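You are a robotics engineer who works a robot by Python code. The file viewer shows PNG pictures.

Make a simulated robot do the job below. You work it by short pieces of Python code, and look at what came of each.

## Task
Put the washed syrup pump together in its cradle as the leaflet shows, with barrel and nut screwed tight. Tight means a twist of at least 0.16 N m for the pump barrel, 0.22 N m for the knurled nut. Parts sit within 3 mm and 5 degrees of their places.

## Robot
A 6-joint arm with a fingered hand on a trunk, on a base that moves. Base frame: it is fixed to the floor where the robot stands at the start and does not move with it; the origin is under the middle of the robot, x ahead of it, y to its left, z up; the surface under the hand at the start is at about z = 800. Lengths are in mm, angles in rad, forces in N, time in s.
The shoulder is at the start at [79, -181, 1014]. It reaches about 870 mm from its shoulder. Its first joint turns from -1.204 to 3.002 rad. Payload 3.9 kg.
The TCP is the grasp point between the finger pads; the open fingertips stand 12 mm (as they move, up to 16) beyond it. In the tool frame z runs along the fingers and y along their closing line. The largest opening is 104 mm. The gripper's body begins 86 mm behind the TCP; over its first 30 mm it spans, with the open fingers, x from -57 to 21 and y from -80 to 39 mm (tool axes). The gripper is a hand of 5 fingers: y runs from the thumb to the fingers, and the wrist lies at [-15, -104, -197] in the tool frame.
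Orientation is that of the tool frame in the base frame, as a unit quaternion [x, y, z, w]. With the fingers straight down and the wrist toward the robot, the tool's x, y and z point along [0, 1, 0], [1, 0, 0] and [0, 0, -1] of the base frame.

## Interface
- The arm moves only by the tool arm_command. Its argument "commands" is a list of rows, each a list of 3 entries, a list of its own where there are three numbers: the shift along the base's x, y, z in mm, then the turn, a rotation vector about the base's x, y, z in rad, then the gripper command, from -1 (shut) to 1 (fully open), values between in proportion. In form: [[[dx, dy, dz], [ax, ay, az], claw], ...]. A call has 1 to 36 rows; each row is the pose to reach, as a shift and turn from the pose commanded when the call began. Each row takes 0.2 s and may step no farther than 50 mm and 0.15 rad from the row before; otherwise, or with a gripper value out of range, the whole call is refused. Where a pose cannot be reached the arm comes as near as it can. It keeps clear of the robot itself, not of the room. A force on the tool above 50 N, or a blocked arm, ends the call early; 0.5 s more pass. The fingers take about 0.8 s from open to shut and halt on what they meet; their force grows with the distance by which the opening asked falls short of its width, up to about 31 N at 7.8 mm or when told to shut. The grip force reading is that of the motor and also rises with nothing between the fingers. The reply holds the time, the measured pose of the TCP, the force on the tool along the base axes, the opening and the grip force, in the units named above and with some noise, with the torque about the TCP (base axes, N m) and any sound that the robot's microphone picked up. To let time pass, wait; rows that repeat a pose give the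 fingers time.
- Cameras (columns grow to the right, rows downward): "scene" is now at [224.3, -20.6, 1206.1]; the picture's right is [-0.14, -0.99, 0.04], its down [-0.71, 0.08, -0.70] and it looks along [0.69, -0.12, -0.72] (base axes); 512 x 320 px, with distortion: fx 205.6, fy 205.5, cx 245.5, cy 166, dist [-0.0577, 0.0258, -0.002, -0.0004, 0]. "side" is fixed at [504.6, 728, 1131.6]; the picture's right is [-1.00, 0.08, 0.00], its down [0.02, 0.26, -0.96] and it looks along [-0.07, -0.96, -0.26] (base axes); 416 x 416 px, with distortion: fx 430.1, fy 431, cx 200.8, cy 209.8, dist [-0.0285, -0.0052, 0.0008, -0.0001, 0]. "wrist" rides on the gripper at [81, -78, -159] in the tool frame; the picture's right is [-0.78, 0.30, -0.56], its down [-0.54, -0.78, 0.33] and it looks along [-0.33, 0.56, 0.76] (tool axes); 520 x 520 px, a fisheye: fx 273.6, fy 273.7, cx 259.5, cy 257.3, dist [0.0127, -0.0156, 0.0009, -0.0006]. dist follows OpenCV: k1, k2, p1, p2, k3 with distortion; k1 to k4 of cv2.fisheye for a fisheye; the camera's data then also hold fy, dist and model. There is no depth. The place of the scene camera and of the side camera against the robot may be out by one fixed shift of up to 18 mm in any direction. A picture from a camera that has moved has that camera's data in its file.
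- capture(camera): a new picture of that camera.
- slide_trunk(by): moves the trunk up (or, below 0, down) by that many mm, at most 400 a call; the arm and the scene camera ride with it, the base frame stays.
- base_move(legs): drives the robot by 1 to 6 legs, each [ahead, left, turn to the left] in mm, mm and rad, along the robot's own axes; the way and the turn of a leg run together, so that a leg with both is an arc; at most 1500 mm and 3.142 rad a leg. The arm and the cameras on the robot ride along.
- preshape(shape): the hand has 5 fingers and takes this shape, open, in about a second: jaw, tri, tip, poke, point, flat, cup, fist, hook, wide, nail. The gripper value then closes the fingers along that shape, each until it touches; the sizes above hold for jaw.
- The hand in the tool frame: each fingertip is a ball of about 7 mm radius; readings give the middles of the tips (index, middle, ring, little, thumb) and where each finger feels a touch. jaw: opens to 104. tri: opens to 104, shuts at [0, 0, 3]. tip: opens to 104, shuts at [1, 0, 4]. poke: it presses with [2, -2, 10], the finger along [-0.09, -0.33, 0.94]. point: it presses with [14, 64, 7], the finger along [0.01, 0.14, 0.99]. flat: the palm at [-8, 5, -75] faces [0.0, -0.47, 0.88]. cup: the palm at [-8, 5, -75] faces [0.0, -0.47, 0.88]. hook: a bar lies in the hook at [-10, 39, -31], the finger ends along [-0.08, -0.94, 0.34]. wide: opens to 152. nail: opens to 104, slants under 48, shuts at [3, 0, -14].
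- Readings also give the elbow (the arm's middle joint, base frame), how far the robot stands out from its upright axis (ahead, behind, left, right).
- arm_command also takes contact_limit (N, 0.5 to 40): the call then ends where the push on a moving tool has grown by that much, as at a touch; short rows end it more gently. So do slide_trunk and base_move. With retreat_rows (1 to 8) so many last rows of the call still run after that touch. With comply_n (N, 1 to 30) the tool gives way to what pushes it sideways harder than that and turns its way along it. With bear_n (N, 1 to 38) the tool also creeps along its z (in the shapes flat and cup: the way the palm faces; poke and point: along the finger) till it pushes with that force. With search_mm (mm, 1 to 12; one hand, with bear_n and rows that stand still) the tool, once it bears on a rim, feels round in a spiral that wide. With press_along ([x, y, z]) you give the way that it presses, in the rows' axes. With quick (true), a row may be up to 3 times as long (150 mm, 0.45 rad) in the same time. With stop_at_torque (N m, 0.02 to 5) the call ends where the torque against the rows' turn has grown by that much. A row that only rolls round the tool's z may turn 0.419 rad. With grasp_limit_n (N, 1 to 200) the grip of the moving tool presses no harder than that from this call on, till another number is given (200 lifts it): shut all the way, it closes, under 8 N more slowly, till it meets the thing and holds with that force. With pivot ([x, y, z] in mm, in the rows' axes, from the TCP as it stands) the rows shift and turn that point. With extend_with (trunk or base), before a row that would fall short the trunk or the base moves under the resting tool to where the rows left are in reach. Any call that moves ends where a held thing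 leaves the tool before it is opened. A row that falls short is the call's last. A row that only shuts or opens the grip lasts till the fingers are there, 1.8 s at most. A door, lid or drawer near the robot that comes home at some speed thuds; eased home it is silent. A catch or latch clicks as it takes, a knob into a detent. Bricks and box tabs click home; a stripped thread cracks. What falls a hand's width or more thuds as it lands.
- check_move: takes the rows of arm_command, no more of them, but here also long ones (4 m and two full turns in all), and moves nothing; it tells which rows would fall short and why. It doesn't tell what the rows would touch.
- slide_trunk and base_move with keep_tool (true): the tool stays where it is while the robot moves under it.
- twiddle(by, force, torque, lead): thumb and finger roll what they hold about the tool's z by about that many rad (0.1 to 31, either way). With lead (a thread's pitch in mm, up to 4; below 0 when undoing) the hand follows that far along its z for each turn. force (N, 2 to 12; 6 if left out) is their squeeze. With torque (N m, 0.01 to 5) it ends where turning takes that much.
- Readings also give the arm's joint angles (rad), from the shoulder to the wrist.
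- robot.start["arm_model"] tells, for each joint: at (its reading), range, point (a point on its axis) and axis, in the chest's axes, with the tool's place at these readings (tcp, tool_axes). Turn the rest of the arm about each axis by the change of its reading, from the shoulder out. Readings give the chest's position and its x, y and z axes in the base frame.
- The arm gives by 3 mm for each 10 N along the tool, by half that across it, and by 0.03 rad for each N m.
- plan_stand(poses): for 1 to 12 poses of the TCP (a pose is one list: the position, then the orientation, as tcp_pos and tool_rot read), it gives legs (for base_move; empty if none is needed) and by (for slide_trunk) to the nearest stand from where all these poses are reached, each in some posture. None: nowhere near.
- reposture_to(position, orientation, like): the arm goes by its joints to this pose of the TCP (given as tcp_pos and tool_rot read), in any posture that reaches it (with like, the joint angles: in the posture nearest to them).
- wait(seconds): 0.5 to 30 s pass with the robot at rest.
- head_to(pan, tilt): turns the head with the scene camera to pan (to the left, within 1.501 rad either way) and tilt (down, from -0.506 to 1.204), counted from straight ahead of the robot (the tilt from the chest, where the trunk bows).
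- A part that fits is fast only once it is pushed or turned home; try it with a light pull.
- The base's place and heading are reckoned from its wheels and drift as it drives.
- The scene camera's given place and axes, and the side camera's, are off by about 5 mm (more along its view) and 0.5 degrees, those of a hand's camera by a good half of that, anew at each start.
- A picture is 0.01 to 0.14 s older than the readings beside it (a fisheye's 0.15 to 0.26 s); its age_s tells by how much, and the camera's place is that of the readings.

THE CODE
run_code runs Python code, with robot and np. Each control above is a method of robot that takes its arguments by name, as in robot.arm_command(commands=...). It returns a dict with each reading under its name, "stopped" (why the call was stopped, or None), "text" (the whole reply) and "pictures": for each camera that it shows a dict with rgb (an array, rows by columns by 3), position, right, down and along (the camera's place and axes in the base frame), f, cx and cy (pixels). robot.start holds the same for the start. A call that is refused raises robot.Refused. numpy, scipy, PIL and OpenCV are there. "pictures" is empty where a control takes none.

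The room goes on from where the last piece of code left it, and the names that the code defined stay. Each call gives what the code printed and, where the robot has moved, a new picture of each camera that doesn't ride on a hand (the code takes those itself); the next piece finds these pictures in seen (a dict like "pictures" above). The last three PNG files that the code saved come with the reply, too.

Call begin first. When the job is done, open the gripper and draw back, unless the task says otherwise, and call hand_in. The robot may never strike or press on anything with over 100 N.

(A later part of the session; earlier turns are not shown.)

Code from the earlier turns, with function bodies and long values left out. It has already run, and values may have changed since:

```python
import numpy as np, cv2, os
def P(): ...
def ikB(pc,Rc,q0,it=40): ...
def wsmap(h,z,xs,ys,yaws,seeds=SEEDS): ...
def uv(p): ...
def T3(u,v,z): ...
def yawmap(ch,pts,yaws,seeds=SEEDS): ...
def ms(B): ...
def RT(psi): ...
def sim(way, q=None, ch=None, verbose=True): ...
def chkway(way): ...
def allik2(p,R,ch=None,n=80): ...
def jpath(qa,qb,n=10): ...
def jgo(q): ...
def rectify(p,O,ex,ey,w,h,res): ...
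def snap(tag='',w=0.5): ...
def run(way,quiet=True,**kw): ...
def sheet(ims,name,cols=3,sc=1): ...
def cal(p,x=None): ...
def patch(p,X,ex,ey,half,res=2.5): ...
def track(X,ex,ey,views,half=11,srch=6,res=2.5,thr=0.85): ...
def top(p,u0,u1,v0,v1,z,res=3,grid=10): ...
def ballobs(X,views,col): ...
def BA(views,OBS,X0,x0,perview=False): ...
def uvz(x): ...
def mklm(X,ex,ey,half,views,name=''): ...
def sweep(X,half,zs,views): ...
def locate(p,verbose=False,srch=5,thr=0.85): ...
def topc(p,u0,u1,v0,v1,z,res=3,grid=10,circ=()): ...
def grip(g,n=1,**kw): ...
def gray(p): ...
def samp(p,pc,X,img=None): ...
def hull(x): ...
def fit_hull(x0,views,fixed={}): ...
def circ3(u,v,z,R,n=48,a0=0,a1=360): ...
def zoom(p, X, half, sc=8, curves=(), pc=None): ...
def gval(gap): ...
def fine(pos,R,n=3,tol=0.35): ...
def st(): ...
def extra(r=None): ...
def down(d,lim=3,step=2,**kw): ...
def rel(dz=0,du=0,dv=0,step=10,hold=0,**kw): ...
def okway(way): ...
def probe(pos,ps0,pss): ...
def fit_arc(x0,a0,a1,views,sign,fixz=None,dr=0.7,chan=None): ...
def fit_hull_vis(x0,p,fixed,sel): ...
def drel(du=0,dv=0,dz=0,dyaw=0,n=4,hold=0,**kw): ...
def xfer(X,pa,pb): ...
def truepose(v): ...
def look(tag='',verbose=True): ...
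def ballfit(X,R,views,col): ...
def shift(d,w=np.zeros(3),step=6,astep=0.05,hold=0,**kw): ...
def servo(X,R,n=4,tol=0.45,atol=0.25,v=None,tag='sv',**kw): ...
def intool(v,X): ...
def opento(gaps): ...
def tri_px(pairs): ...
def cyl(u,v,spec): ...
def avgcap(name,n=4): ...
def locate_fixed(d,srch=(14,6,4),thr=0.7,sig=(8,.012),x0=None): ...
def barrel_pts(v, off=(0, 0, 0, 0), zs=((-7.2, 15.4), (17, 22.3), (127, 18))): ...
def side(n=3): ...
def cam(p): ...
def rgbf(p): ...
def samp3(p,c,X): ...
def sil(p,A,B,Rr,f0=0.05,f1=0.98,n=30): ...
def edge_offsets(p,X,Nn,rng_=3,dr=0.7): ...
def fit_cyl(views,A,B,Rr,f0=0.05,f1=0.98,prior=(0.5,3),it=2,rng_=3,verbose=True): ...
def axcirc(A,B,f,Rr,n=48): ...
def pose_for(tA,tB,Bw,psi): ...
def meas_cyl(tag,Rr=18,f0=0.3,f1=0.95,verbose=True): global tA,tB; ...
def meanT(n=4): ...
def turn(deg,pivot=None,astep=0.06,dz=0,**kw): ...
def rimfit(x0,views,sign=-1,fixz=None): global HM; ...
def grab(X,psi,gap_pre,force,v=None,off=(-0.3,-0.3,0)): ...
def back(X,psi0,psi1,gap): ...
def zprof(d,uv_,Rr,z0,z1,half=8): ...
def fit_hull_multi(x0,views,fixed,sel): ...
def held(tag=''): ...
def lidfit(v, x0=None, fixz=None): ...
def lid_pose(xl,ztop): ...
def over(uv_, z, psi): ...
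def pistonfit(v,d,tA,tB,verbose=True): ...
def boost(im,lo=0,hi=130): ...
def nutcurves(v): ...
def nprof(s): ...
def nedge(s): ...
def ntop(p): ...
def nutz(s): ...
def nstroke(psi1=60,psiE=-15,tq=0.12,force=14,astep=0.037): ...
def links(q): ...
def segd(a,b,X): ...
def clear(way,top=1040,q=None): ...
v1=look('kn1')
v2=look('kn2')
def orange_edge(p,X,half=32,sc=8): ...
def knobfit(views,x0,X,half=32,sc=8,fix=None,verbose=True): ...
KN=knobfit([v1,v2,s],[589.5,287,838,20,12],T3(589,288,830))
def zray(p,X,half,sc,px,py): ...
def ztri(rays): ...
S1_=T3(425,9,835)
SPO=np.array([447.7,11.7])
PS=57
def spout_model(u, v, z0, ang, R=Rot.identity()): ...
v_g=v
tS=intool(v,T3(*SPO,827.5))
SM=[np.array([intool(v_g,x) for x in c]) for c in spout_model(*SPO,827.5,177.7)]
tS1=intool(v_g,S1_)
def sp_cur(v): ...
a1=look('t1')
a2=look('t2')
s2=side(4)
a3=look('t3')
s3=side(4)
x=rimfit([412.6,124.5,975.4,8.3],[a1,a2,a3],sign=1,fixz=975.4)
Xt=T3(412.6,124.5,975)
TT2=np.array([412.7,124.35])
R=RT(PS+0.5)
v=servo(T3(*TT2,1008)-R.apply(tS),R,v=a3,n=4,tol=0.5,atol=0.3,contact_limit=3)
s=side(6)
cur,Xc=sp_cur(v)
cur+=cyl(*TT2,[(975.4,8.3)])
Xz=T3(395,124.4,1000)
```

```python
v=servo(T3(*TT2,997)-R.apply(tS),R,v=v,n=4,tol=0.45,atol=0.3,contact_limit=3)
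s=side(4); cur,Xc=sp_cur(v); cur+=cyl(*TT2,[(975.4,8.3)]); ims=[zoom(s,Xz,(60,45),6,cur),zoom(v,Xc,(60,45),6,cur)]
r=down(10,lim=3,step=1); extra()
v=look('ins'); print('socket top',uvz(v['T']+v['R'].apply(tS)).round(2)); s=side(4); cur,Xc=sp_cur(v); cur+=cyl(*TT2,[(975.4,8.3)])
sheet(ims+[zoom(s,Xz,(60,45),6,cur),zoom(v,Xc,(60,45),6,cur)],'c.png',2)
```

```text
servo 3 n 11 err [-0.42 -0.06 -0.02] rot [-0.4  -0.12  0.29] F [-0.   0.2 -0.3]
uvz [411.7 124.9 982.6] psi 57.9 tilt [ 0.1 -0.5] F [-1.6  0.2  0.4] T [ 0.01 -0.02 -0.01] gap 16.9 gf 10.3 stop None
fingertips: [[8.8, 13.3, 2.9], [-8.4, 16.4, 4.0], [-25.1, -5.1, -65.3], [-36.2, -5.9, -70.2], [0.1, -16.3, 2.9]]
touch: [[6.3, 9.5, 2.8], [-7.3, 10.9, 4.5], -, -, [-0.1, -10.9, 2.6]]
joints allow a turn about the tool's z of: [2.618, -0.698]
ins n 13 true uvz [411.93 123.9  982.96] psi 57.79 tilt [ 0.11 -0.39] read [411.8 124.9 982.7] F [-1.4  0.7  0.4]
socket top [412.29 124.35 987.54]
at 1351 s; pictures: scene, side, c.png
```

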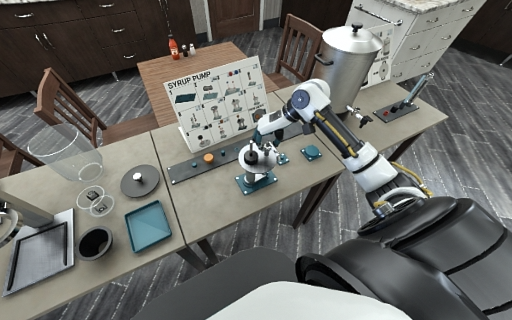

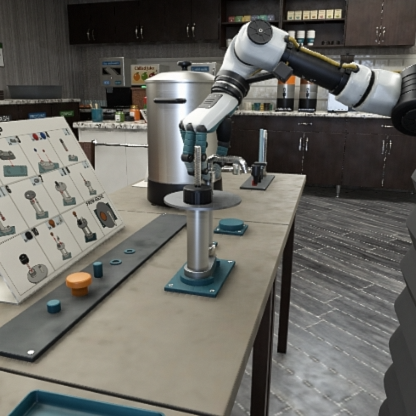

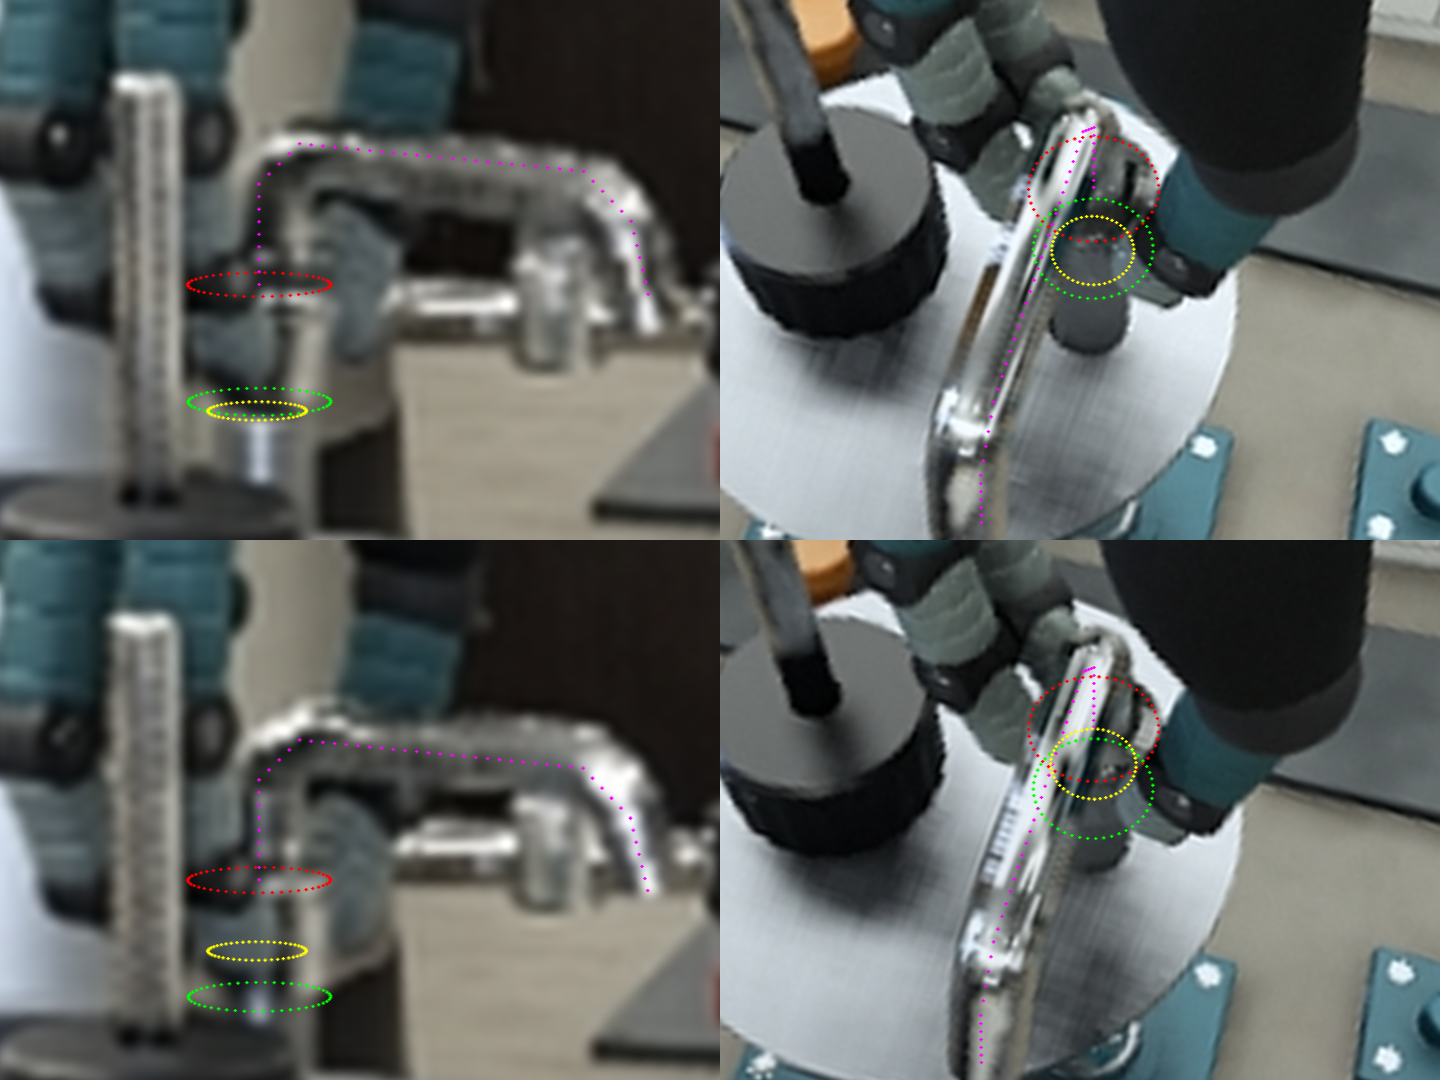

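```python
drel(du=-0.3,n=1)
r=down(12,lim=5,step=1); extra()
v=look('ins'); print('socket top',uvz(v['T']+v['R'].apply(tS)).round(2)); s=side(4); cur,Xc=sp_cur(v); cur+=cyl(*TT2,[(975.4,8.3)])
Xz=T3(395,124.4,985)
sheet([zoom(s,Xz,(60,45),6,cur),zoom(v,Xc,(60,45),6,cur)],'c.png',2)
```

```text
uvz [411.9 124.8 982.7] psi 57.9 tilt [ 0.1 -0.5] F [-0.1  0.9 -0.5] T [0.03 0.   0.01] gap 17.0 gf 10.7 stop None
uvz [411.2 123.3 974.1] psi 57.6 tilt [ 0.2 -0.4] F [-2.1  0.3  2.1] T [-0.02  0.03 -0.06] gap 16.7 gf 15.3 stop stopped in row 12: the force on the tool changed by as much as was asked; the commanded pose now lies on the row's line, as far along as the tool got
fingertips: [[8.0, 15.3, 4.2], [-9.0, 15.0, 3.1], [-25.1, -5.1, -65.3], [-36.2, -5.9, -70.2], [0.0, -14.4, 2.4]]
touch: [[6.3, 11.3, 4.0], [-5.7, 11.1, 4.2], -, -, [0.9, -10.9, 3.1]]
joints allow a turn about the tool's z of: [2.618, -0.698]
heard: snap
stopped in row 12: the force on the tool changed by as much as was asked; the commanded pose now lies on the row's line, as far along as the tool got
ins n 12 true uvz [411.44 123.84 974.23] psi 57.72 tilt [ 0.13 -0.44] read [411.2 123.3 974. ] F [-0.5  0.2  2.4]
socket top [411.8  124.29 978.81]
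at 1355 s; pictures: scene, side, c.png
```

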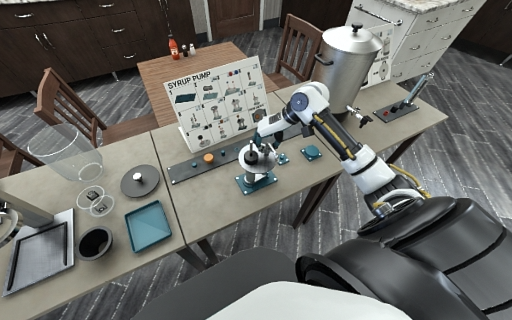

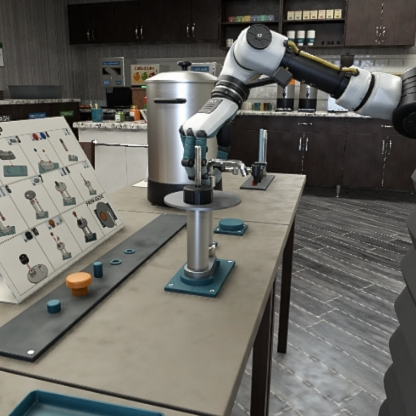

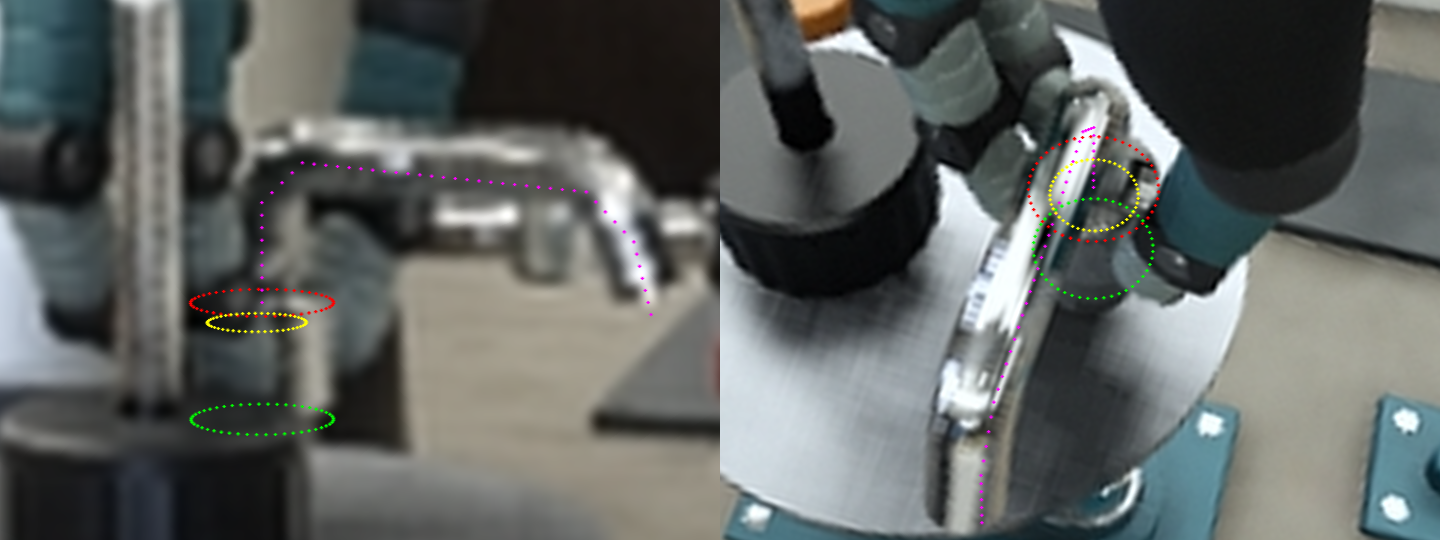

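```python
z0=P()[2]
r=rel(dz=-1.5,step=0.75,hold=3); extra()
print(meanT(2)); v=look('push')
r=rel(dz=3.0,step=0.75,hold=3,contact_limit=9); extra()
print(meanT(2)); v=look('pull'); s1=side(4)
sheet([zoom(s,Xz,(60,45),6),zoom(s1,Xz,(60,45),6)],'c.png',2)
```

```text
uvz [411.1 123.5 973.9] psi 57.6 tilt [ 0.2 -0.4] F [-0.  -0.6  3.2] T [ 0.01  0.03 -0.01] gap 16.7 gf 14.9 stop None
mean force: [-0.22, -0.6, 3.15]
fingertips: [[8.0, 15.3, 4.2], [-9.0, 15.0, 3.1], [-25.1, -5.1, -65.3], [-36.2, -5.9, -70.2], [0.0, -14.4, 2.4]]
touch: [[6.0, 10.5, 3.5], [-5.2, 10.7, 3.4], -, -, [0.1, -11.0, 3.3]]
joints allow a turn about the tool's z of: [2.618, -0.698]
(array([-0.   ,  0.016, -0.03 ]), array([ 0.02 , -0.65 ,  3.415]))
push n 13 true uvz [411.15 124.03 974.1 ] psi 57.70 tilt [ 0.19 -0.44] read [411.1 123.5 973.9] F [ 0.3 -0.4  3.4]
uvz [411.1 123.3 974.4] psi 57.6 tilt [ 0.2 -0.4] F [ 0.  -0.5 -0.7] T [-0.01  0.05 -0.03] gap 16.6 gf 15.3 stop None
mean force: [-0.16, -0.46, -0.73]
fingertips: [[8.0, 15.3, 4.2], [-9.0, 15.0, 3.1], [-25.1, -5.1, -65.3], [-36.2, -5.9, -70.2], [0.0, -14.4, 2.4]]
touch: [[6.8, 11.3, 3.0], [-5.7, 11.6, 4.4], -, -, [-0.6, -9.5, 2.6]]
joints allow a turn about the tool's z of: [2.618, -0.698]
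(array([ 0.009,  0.003, -0.05 ]), array([-0.176, -0.3  , -0.82 ]))
pull n 13 true uvz [411.21 123.81 974.69] psi 57.72 tilt [ 0.11 -0.44] read [411.2 123.4 974.4] F [ 0.1 -0.3 -1. ]
at 1361 s; pictures: scene, side, c.png
```

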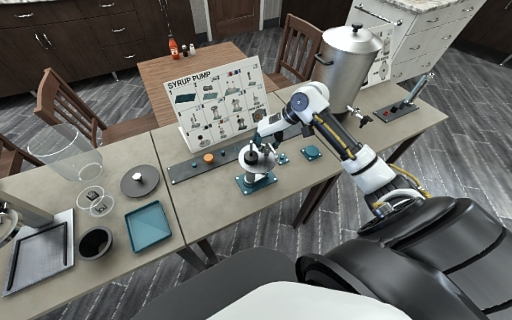

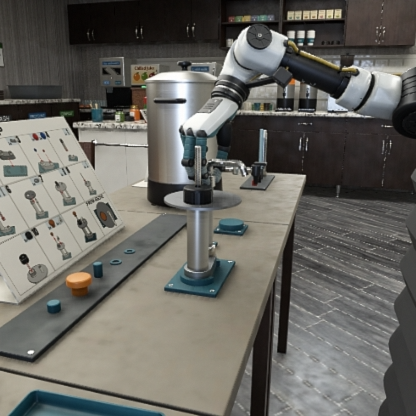

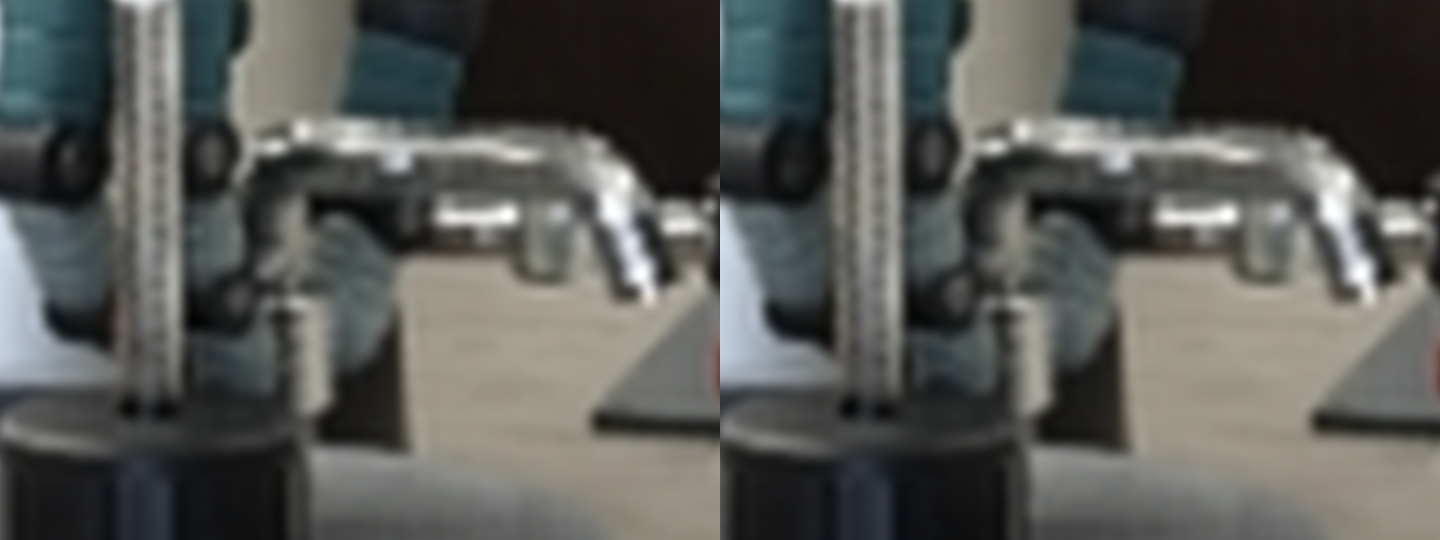

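```python
r=rel(dz=1.0,step=0.5,hold=3); print(meanT(2)); v=look('pull'); s2=side(4)
r=rel(dz=-1.8,step=0.6,hold=3); print(meanT(2))
v_h=look('neutral')
opento([18,22,27])
v_o=look('rel'); s3=side(4)
sheet([zoom(s2,Xz,(60,45),6),zoom(s3,Xz,(60,45),6),zoom(v_h,Xc,(60,45),6),zoom(v_o,Xc,(60,45),6)],'c.png',2)
```

```text
uvz [411.5 123.5 974.7] psi 57.7 tilt [-0.1 -0.5] F [-0.1  0.  -3.3] T [-0.02  0.   -0.03] gap 16.6 gf 14.9 stop None
(array([-0.016,  0.047, -0.005]), array([-0.022, -0.362, -3.27 ]))
pull n 13 true uvz [411.34 123.86 975.05] psi 57.73 tilt [ 0.08 -0.41] read [411.6 123.5 974.7] F [-0.3 -0.  -3.6]
uvz [411.5 123.6 974.2] psi 57.8 tilt [ 0.1 -0.4] F [ 0.  -0.8  0.4] T [-0.    0.04 -0.01] gap 16.6 gf 14.6 stop None
(array([-0.002,  0.036, -0.02 ]), array([ 0.612, -0.724,  0.995]))
neutral n 12 true uvz [411.55 123.75 974.95] psi 57.77 tilt [ 0.04 -0.37] read [411.5 123.6 975.4] F [ 0.3 -0.8  1.2]
uvz [411.  125.8 974.2] psi 57.9 tilt [ 0.1 -0.5] F [ 0.3 -0.1  0.5] T [ 0.01 -0.02 -0.01] gap 26.7 gf 0.2 stop None
mean force: [0.29, -0.16, 0.54]
fingertips: [[8.7, 19.3, 3.9], [-8.2, 20.9, 4.4], [-24.8, -7.1, -58.9], [-36.4, -7.6, -64.8], [0.4, -21.4, 2.8]]
joints allow a turn about the tool's z of: [2.618, -0.698]
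rel n 13 true uvz [411.19 124.47 974.14] psi 57.77 tilt [ 0.12 -0.42] read [411.  125.8 974.2] F [-0.1 -0.1  0.2]
at 1368 s; pictures: scene, side, c.png
```

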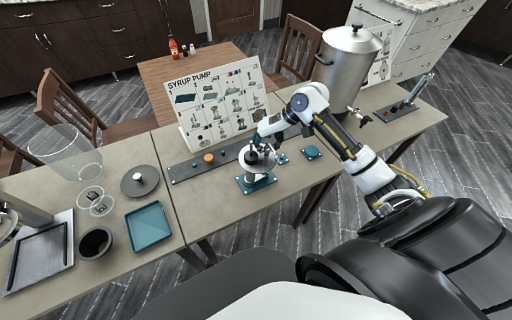

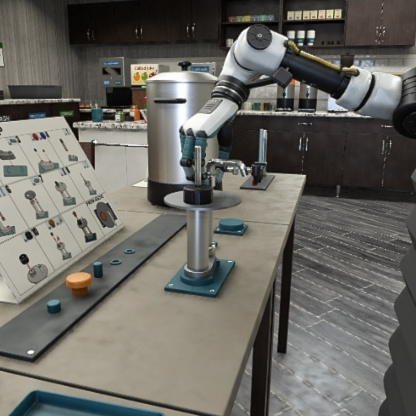

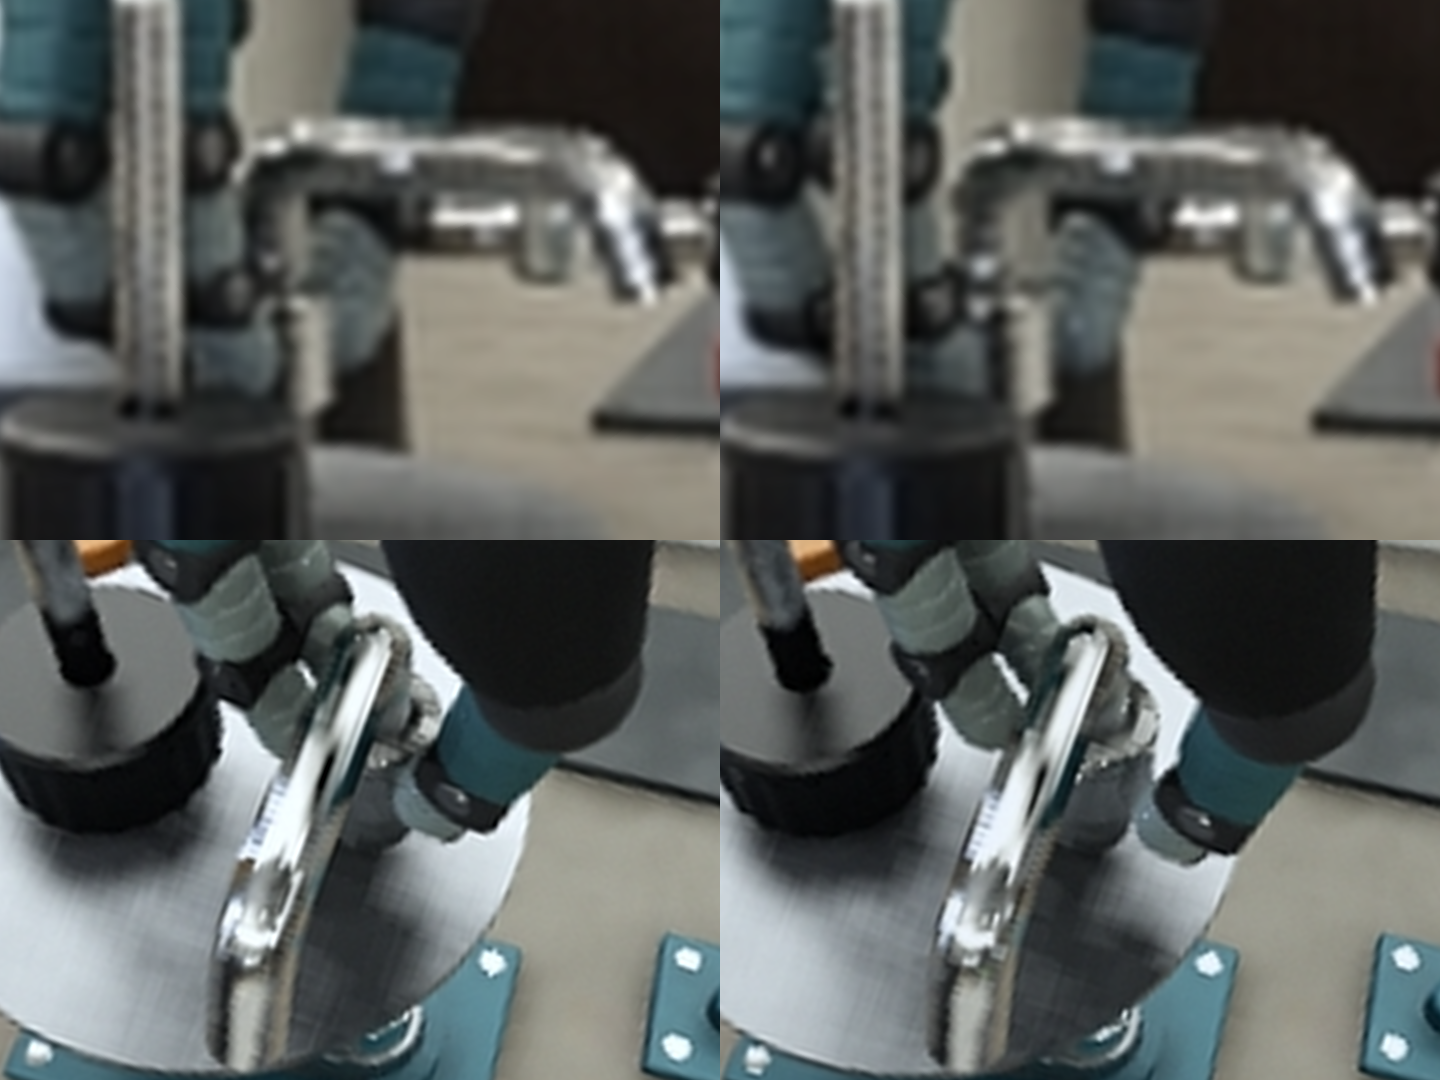

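```python
r=rel(dz=45,step=4,contact_limit=3)
b1=look('b1')
r=rel(dz=55,step=8,contact_limit=4)
b2=look('b2')
run([(T3(470,60,1075),RT(20))],step=20)
b3=look('b3')
run([(T3(450,70,1070),RT(-10))],step=20)
b4=look('b4'); s=side(6)
cur=spout_model(412.4,124.3,979.5,177.3)
Xq=T3(385,125,990)
sheet([zoom(p,Xq,50,5,cur) for p in (b1,b2,b3,b4,s)]+[zoom(s,Xq,50,5)],'c.png',3)
```

```text
uvz [ 411.6  124.3 1020.6] psi 57.9 tilt [ 0.1 -0.5] F [-0.8 -0.1  0.2] T [-0.02 -0.04 -0.03] gap 26.7 gf 0.1 stop None
b1 n 6 true uvz [ 410.49  123.62 1019.49] psi 57.80 tilt [ 0.13 -0.4 ] read [ 411.6  124.2 1020.3] F [ 0.1  0.  -0.1]
uvz [ 410.2  122.9 1073.6] psi 57.8 tilt [-0.  -0.3] F [-0.4 -0.  -0.6] T [-0.02  0.03 -0.01] gap 26.7 gf 0.0 stop None
b2 n 4 true uvz [ 410.83  123.36 1074.31] psi 57.81 tilt [ 0.11 -0.45] read [ 410.3  123.1 1073.5] F [0.2 0.2 0.1]
b3 n 39 true uvz [ 471.06   60.71 1076.52] psi 19.79 tilt [0.43 0.27] read [ 471.1   61.8 1076.3] F [0.1 0.1 0.4]
b4 n 55 true uvz [ 449.53   68.98 1069.79] psi -9.84 tilt [-0.    0.35] read [ 450.5   69.3 1069.3] F [ 0.  -0.1  0.1]
at 1379 s; pictures: scene, side, c.png
```

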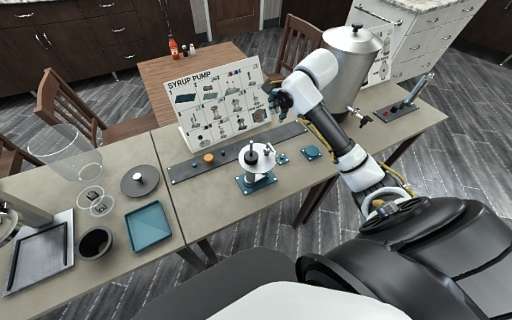

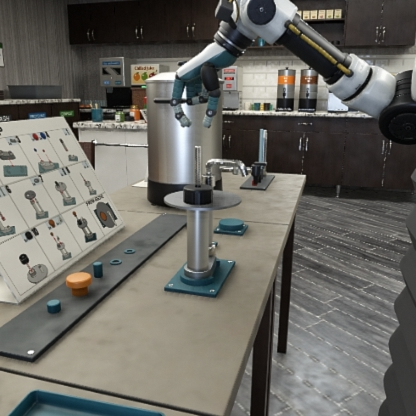

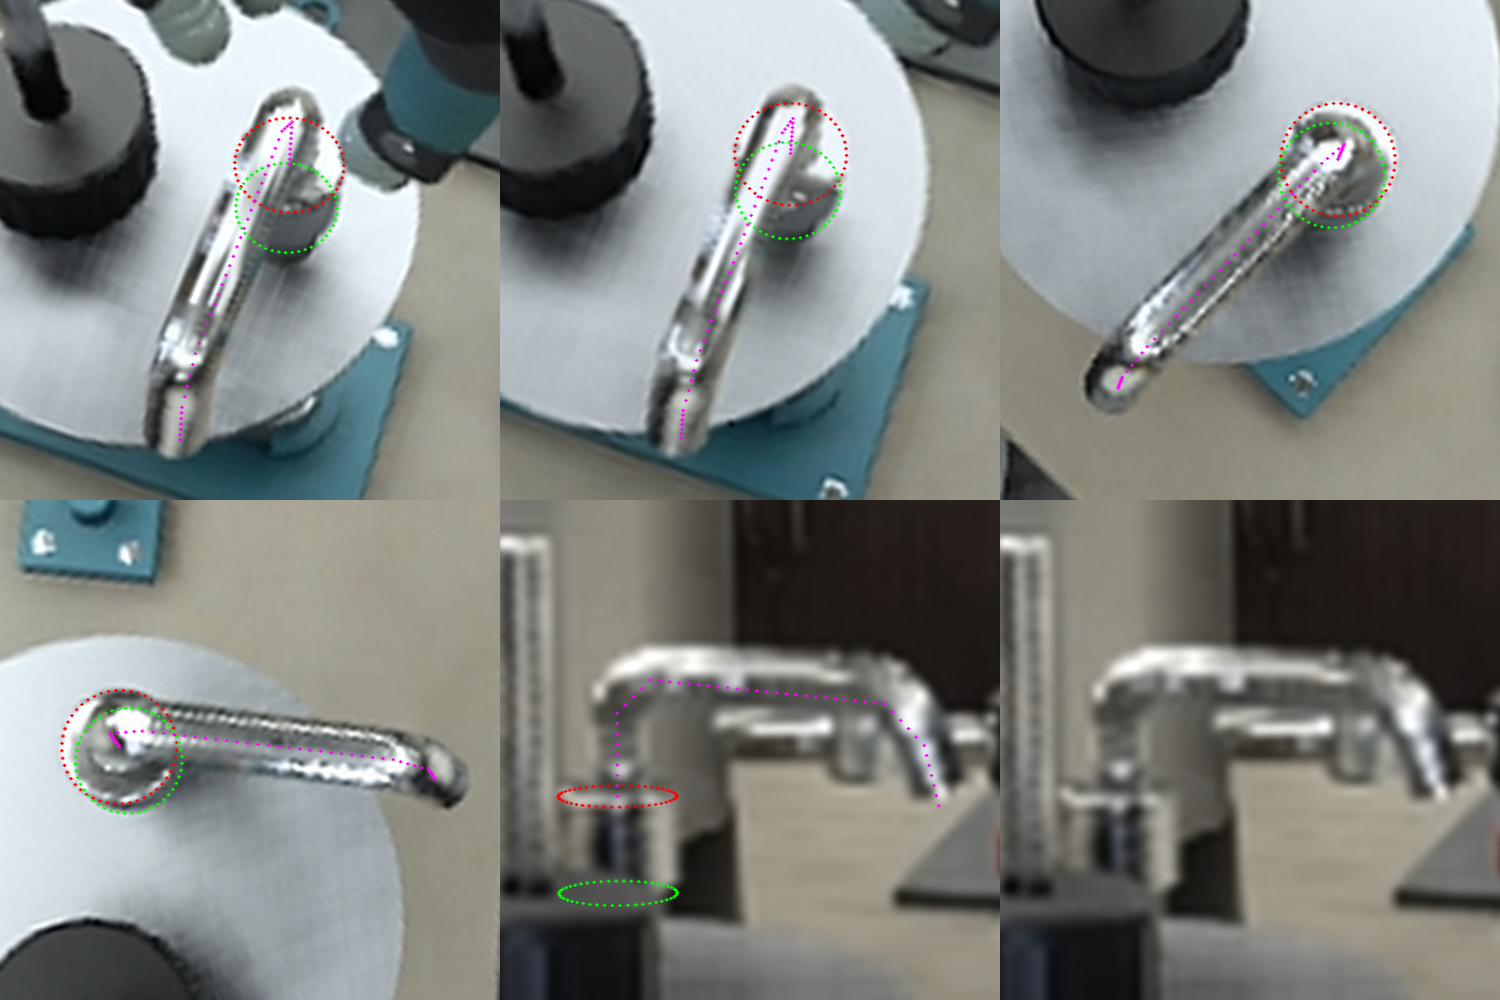

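```python
run([(T3(500,120,1080),RT(10))],step=20); b5=look('b5')
run([(T3(530,220,1080),RT(10))],step=20); b6=look('b6')
grip(gval(56),1)
run([(T3(586,287,1075),RT(10))],step=20)
run([(T3(586,287,900),RT(10))],step=20)
R=RT(10); off=np.array([0,-0.3,0])
v=servo(T3(KN[0],KN[1],862)-R.apply(off),R,n=3,tol=0.6,atol=0.4,contact_limit=4); v3=v
s=side(4)
KN=knobfit([v1,v2,v3,s],KN,T3(587,288,830)); print(KN.round(2))
cur=cyl(KN[0],KN[1],[(KN[2],KN[3]),(KN[2]-KN[4],KN[3]),(810,12.5)])
xr=rimfit([416.3,184.2,1037,4.7],[b3,b4,b5,b6],sign=1); print(xr)
cr=cyl(xr[0],xr[1],[(xr[2],xr[3]),(972,5.2)])
sheet([zoom(p,T3(416.3,184.2,1025),24,10,cr) for p in (b3,b4,b5,b6)]+[zoom(x_,T3(*KN[:2],826),48,5,cur) for x_ in (v3,s)],'c.png',3)
```

```text
b5 n 34 true uvz [ 499.04  120.14 1080.22] psi 10.15 tilt [-0.06 -0.13] read [ 500.6  120.4 1079.5] F [-0.2  0.2 -0.1]
b6 n 18 true uvz [ 529.1   219.91 1080.42] psi 10.15 tilt [-0.12 -0.14] read [ 530.   220.7 1079.6] F [ 0.2 -0.3  0.2]
servo 2 n 23 err [-0.1  -0.17 -0.12] rot [-0.27 -0.16  0.21] F [ 0.   0.3 -0.1]
[586.54 287.46 837.25  19.83  11.73]
[ 416.287  184.492 1038.851    4.656]
at 1393 s; pictures: scene, side, c.png
```

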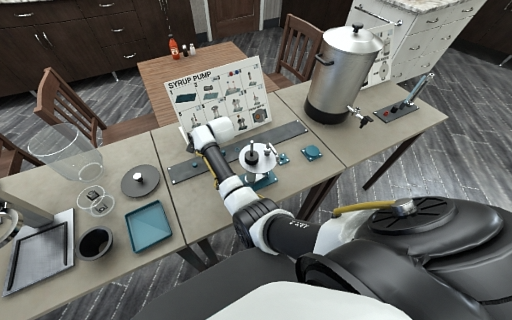

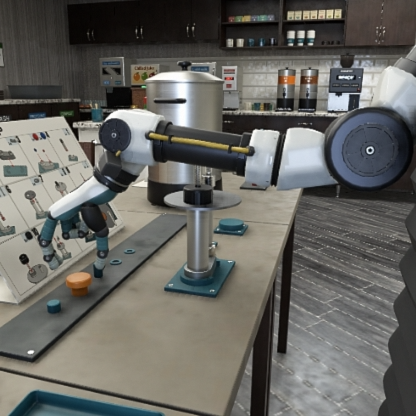

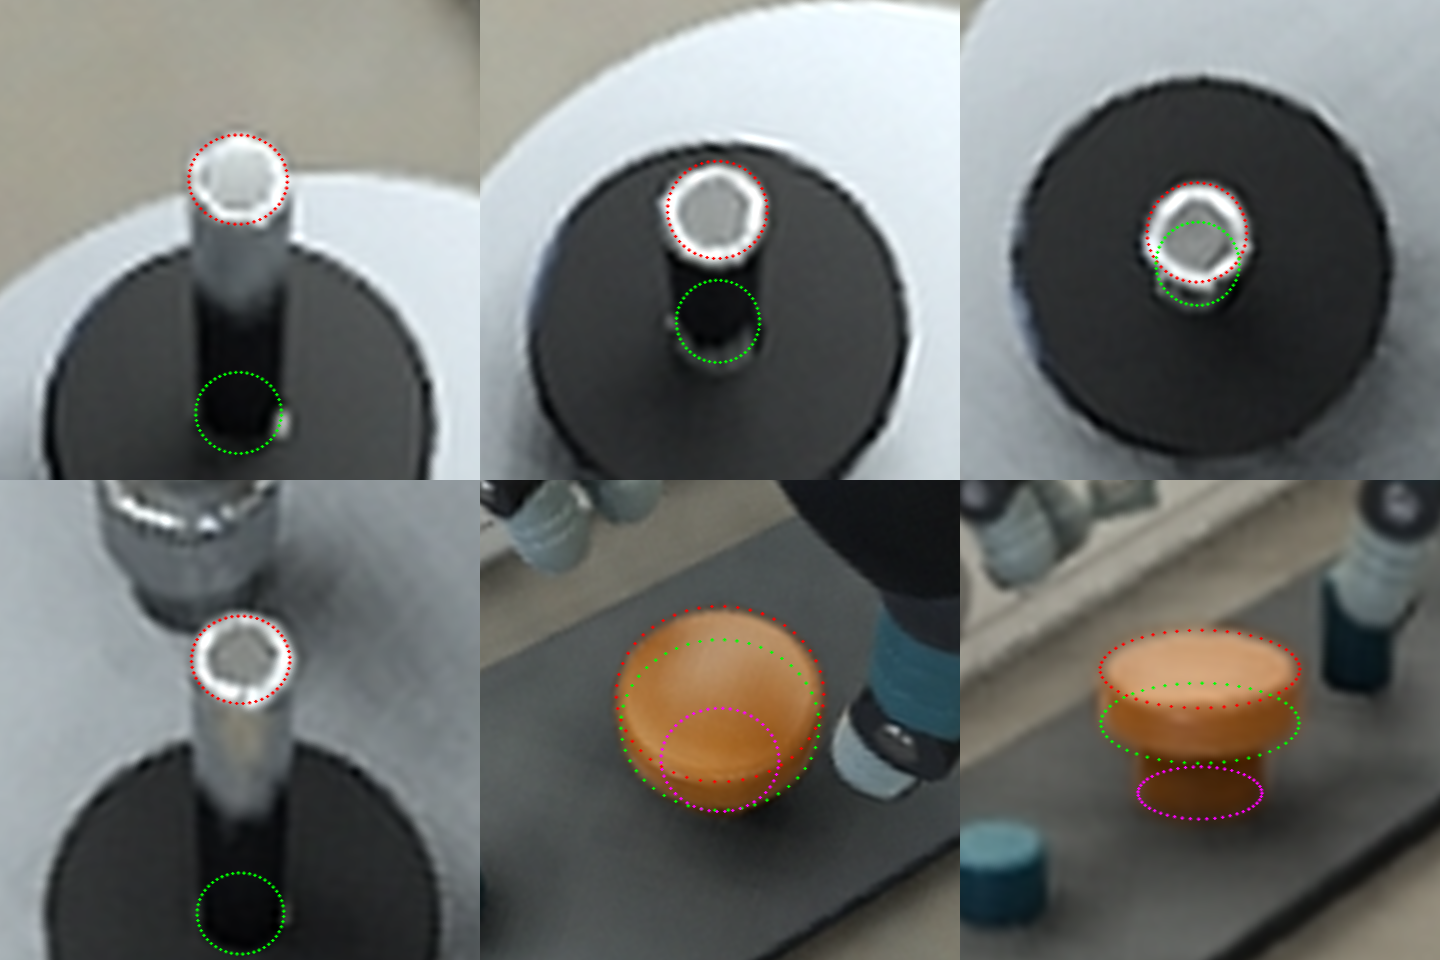

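```python
RODT=np.array([416.3,184.45])
v=servo(T3(KN[0],KN[1],835.2)-R.apply(off),R,v=v,n=4,tol=0.5,atol=0.3,contact_limit=3)
grip(gval(42),2); grip(-1,3,grasp_limit_n=6); st(); grip(-1,2,grasp_limit_n=14); st(); extra()
vg=look('kn_g'); tK=intool(vg,T3(KN[0],KN[1],837.4)); print('knob top in tool',tK.round(2))
def kcur(v):
    return [v['T']+v['R'].apply(tK+np.c_[Rr*np.cos(np.linspace(0,2*np.pi,48)),Rr*np.sin(np.linspace(0,2*np.pi,48)),np.full(48,dz)]) for dz,Rr in ((0,19.9),(11.7,19.9),(27.4,12.8))], v['T']+v['R'].apply(tK+[0,0,12])
r=rel(dz=8,step=2,contact_limit=6); r=rel(dz=30,step=4,contact_limit=6)
vl=look('kn_l'); s=side(4)
sheet([zoom(vg,kcur(vg)[1],40,6,kcur(vg)[0]),zoom(vl,kcur(vl)[1],40,6,kcur(vl)[0]),zoom(s,kcur(vl)[1],40,6,kcur(vl)[0])],'c.png',3)
```

```text
servo 2 n 19 err [0.04 0.09 0.11] rot [-0.1   0.17  0.21] F [ 0.2 -0.   0.1]
uvz [587.2 286.1 835.6] psi 10.3 tilt [-0.1 -0.1] F [ 0.1 -0.1  0. ] T [ 0.01  0.03 -0.01] gap 33.6 gf 6.3 stop None
uvz [587.3 286.1 835.7] psi 10.3 tilt [-0.1 -0.1] F [-0.2 -0.3  0.2] T [ 0.   -0.01  0.  ] gap 32.1 gf 13.6 stop None
mean force: [-0.32, -0.22, 0.25]
fingertips: [[8.9, 21.9, 3.5], [-8.6, 21.7, 3.8], [-24.7, -3.5, -64.7], [-36.6, -6.3, -70.0], [0.3, -24.1, 2.8]]
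touch: [[6.8, 18.6, 4.3], [-7.1, 17.9, 4.5], -, -, [-0.3, -18.7, 3.2]]
joints allow a turn about the tool's z of: [1.396, -0.873]
kn_g n 19 true uvz [586.88 287.57 835.51] psi 10.20 tilt [-0.15 -0.1 ] read [587.3 286.1 835.7] F [ 0.2 -0.2  0.2]
knob top in tool [-0.05 -0.36 -1.89]
uvz [588.  288.8 843.1] psi 10.3 tilt [-0.1 -0.1] F [ 0.1 -0.2  0.2] T [-0.02  0.02 -0.02] gap 32.2 gf 13.7 stop None
uvz [587.5 287.6 873. ] psi 10.3 tilt [-0.1 -0.1] F [ 0.6  1.1 -0.1] T [-0.03 -0.   -0.01] gap 32.2 gf 14.0 stop None
kn_l n 25 true uvz [587.62 287.56 873.09] psi 10.21 tilt [-0.18 -0.09] read [587.6 287.4 872.9] F [-0.1  0.2 -0.1]
at 1404 s; pictures: scene, side, c.png
```

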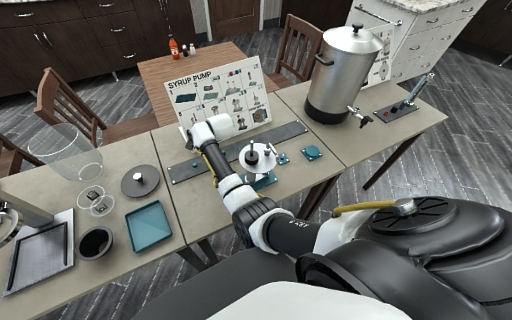

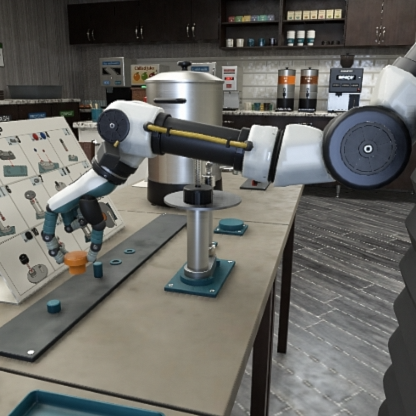

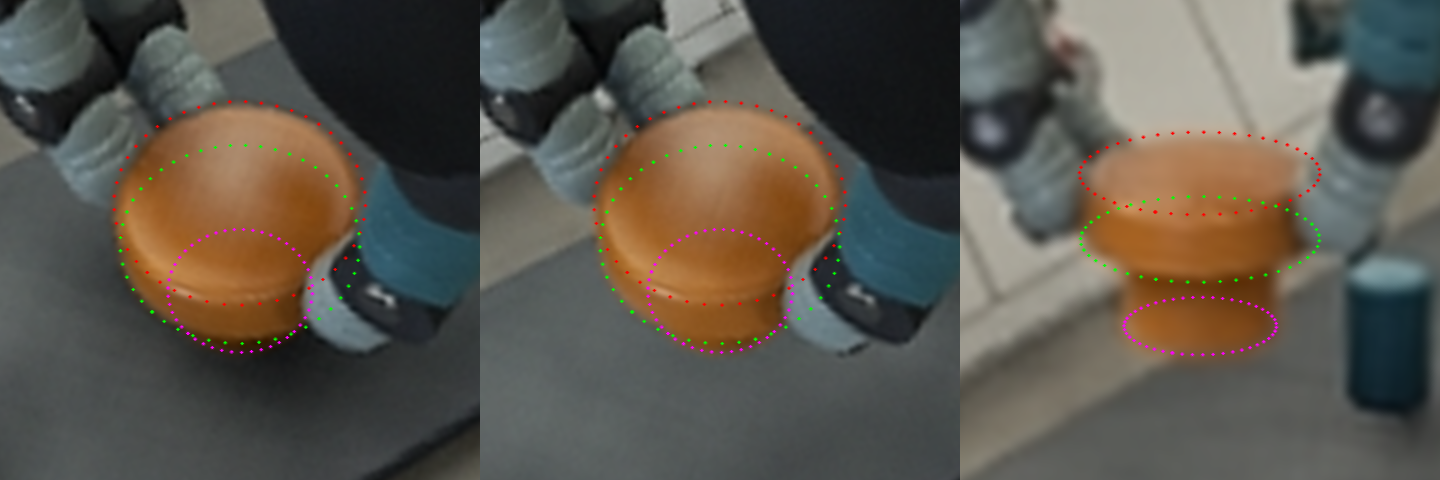

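```python
R=RT(15); tKb=tK+[0,0,27.4]
way=[(T3(587,287,1085),RT(10)),(T3(*RODT,1085),R)]
print(sim(way),okway(way))
run(way[:1],step=18); run(way[1:],step=15)
v=servo(T3(*RODT,1045)-R.apply(tKb),R,n=4,tol=0.45,atol=0.3,contact_limit=3); s=side(6)
cur,Xc=kcur(v); cur+=cyl(*RODT,[(1038.5,4.7)])
sheet([zoom(v,Xc,45,8,cur),zoom(s,T3(*RODT,1045),45,8,cur)],'c.png',2)
```

```text
ok q [ 0.722 -0.122  1.58  -0.011 -1.661 -0.135] min margin 0.28
ok q [ 0.25   0.513  2.306  0.649 -1.783  0.171] min margin 0.12
True every row is in reach
servo 3 n 25 err [ 0.13  0.26 -1.05] rot [-0.07  0.22  0.15] F [ 0.4  0.1 -0. ]
at 1415 s; pictures: scene, side, c.png
```

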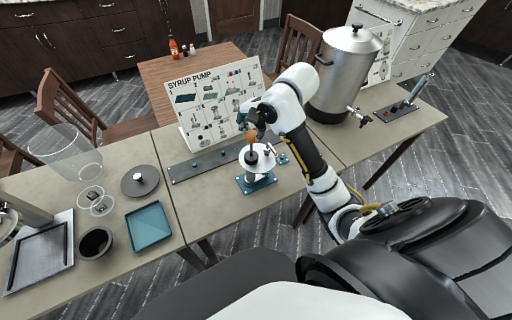

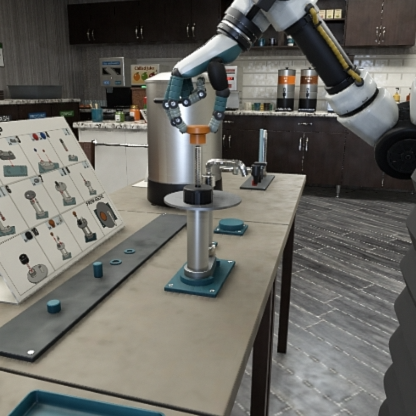

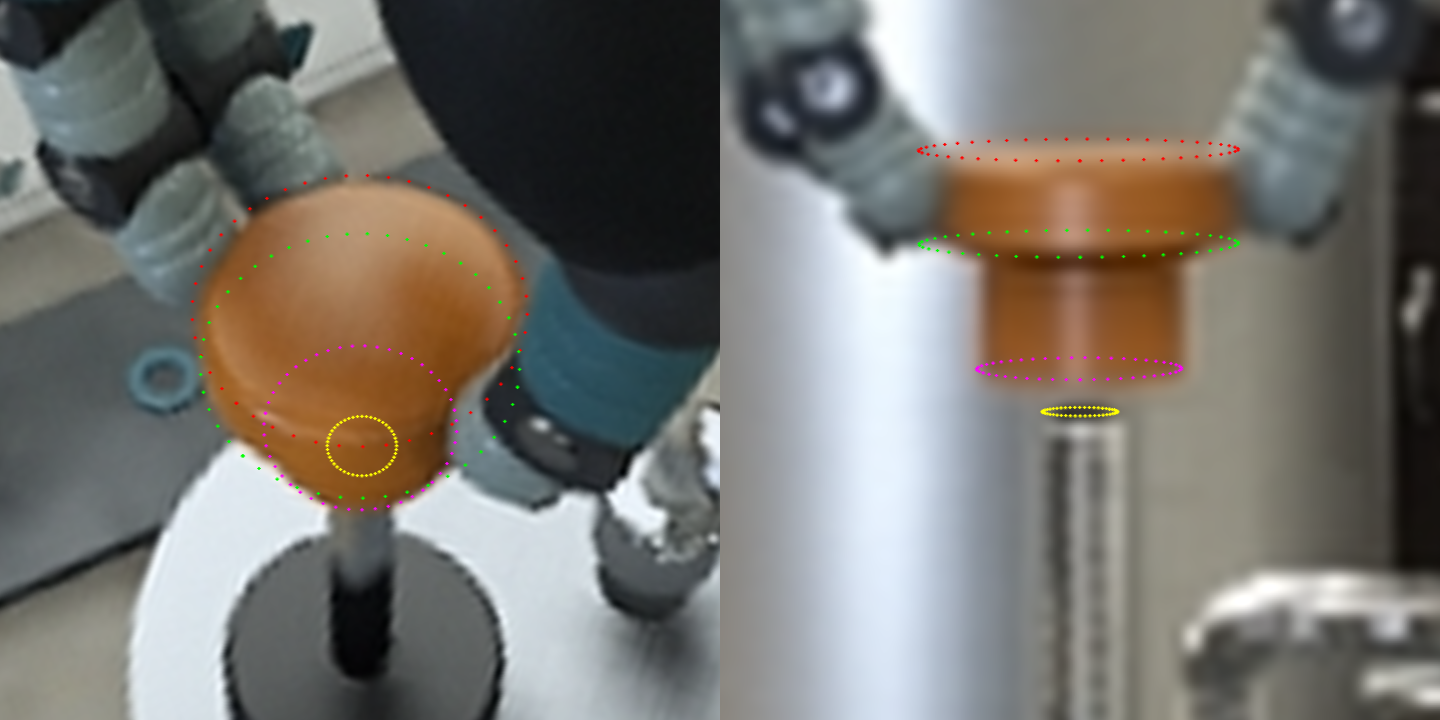

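```python
r=down(13,lim=3,step=1); extra()
v=look('kin'); print('knob bottom',uvz(v['T']+v['R'].apply(tKb)).round(2)); s=side(4)
cur,Xc=kcur(v); cur+=cyl(*RODT,[(1038.5,4.7)])
sheet([zoom(v,Xc,45,8,cur),zoom(s,T3(*RODT,1035),45,8,cur)],'c.png',2)
```

```text
uvz [ 417.4  187.2 1056.4] psi 15.2 tilt [-0.3 -0.1] F [ 0.1  0.8 -0.5] T [-0.01 -0.    0.02] gap 31.8 gf 13.8 stop None
fingertips: [[8.1, 21.5, 3.0], [-8.6, 21.7, 3.8], [-24.7, -3.5, -64.7], [-36.8, -5.1, -69.1], [-0.5, -23.4, 2.9]]
touch: [[6.8, 17.9, 3.6], [-7.1, 18.2, 3.7], -, -, [-1.2, -18.9, 3.2]]
joints allow a turn about the tool's z of: [1.047, -1.222]
kin n 26 true uvz [ 417.1   184.79 1056.74] psi 15.23 tilt [-0.28 -0.07] read [ 417.3  187.4 1056.4] F [-0.4 -0.1 -0.2]
knob bottom [ 416.64  184.62 1031.24]
at 1419 s; pictures: scene, side, c.png
```

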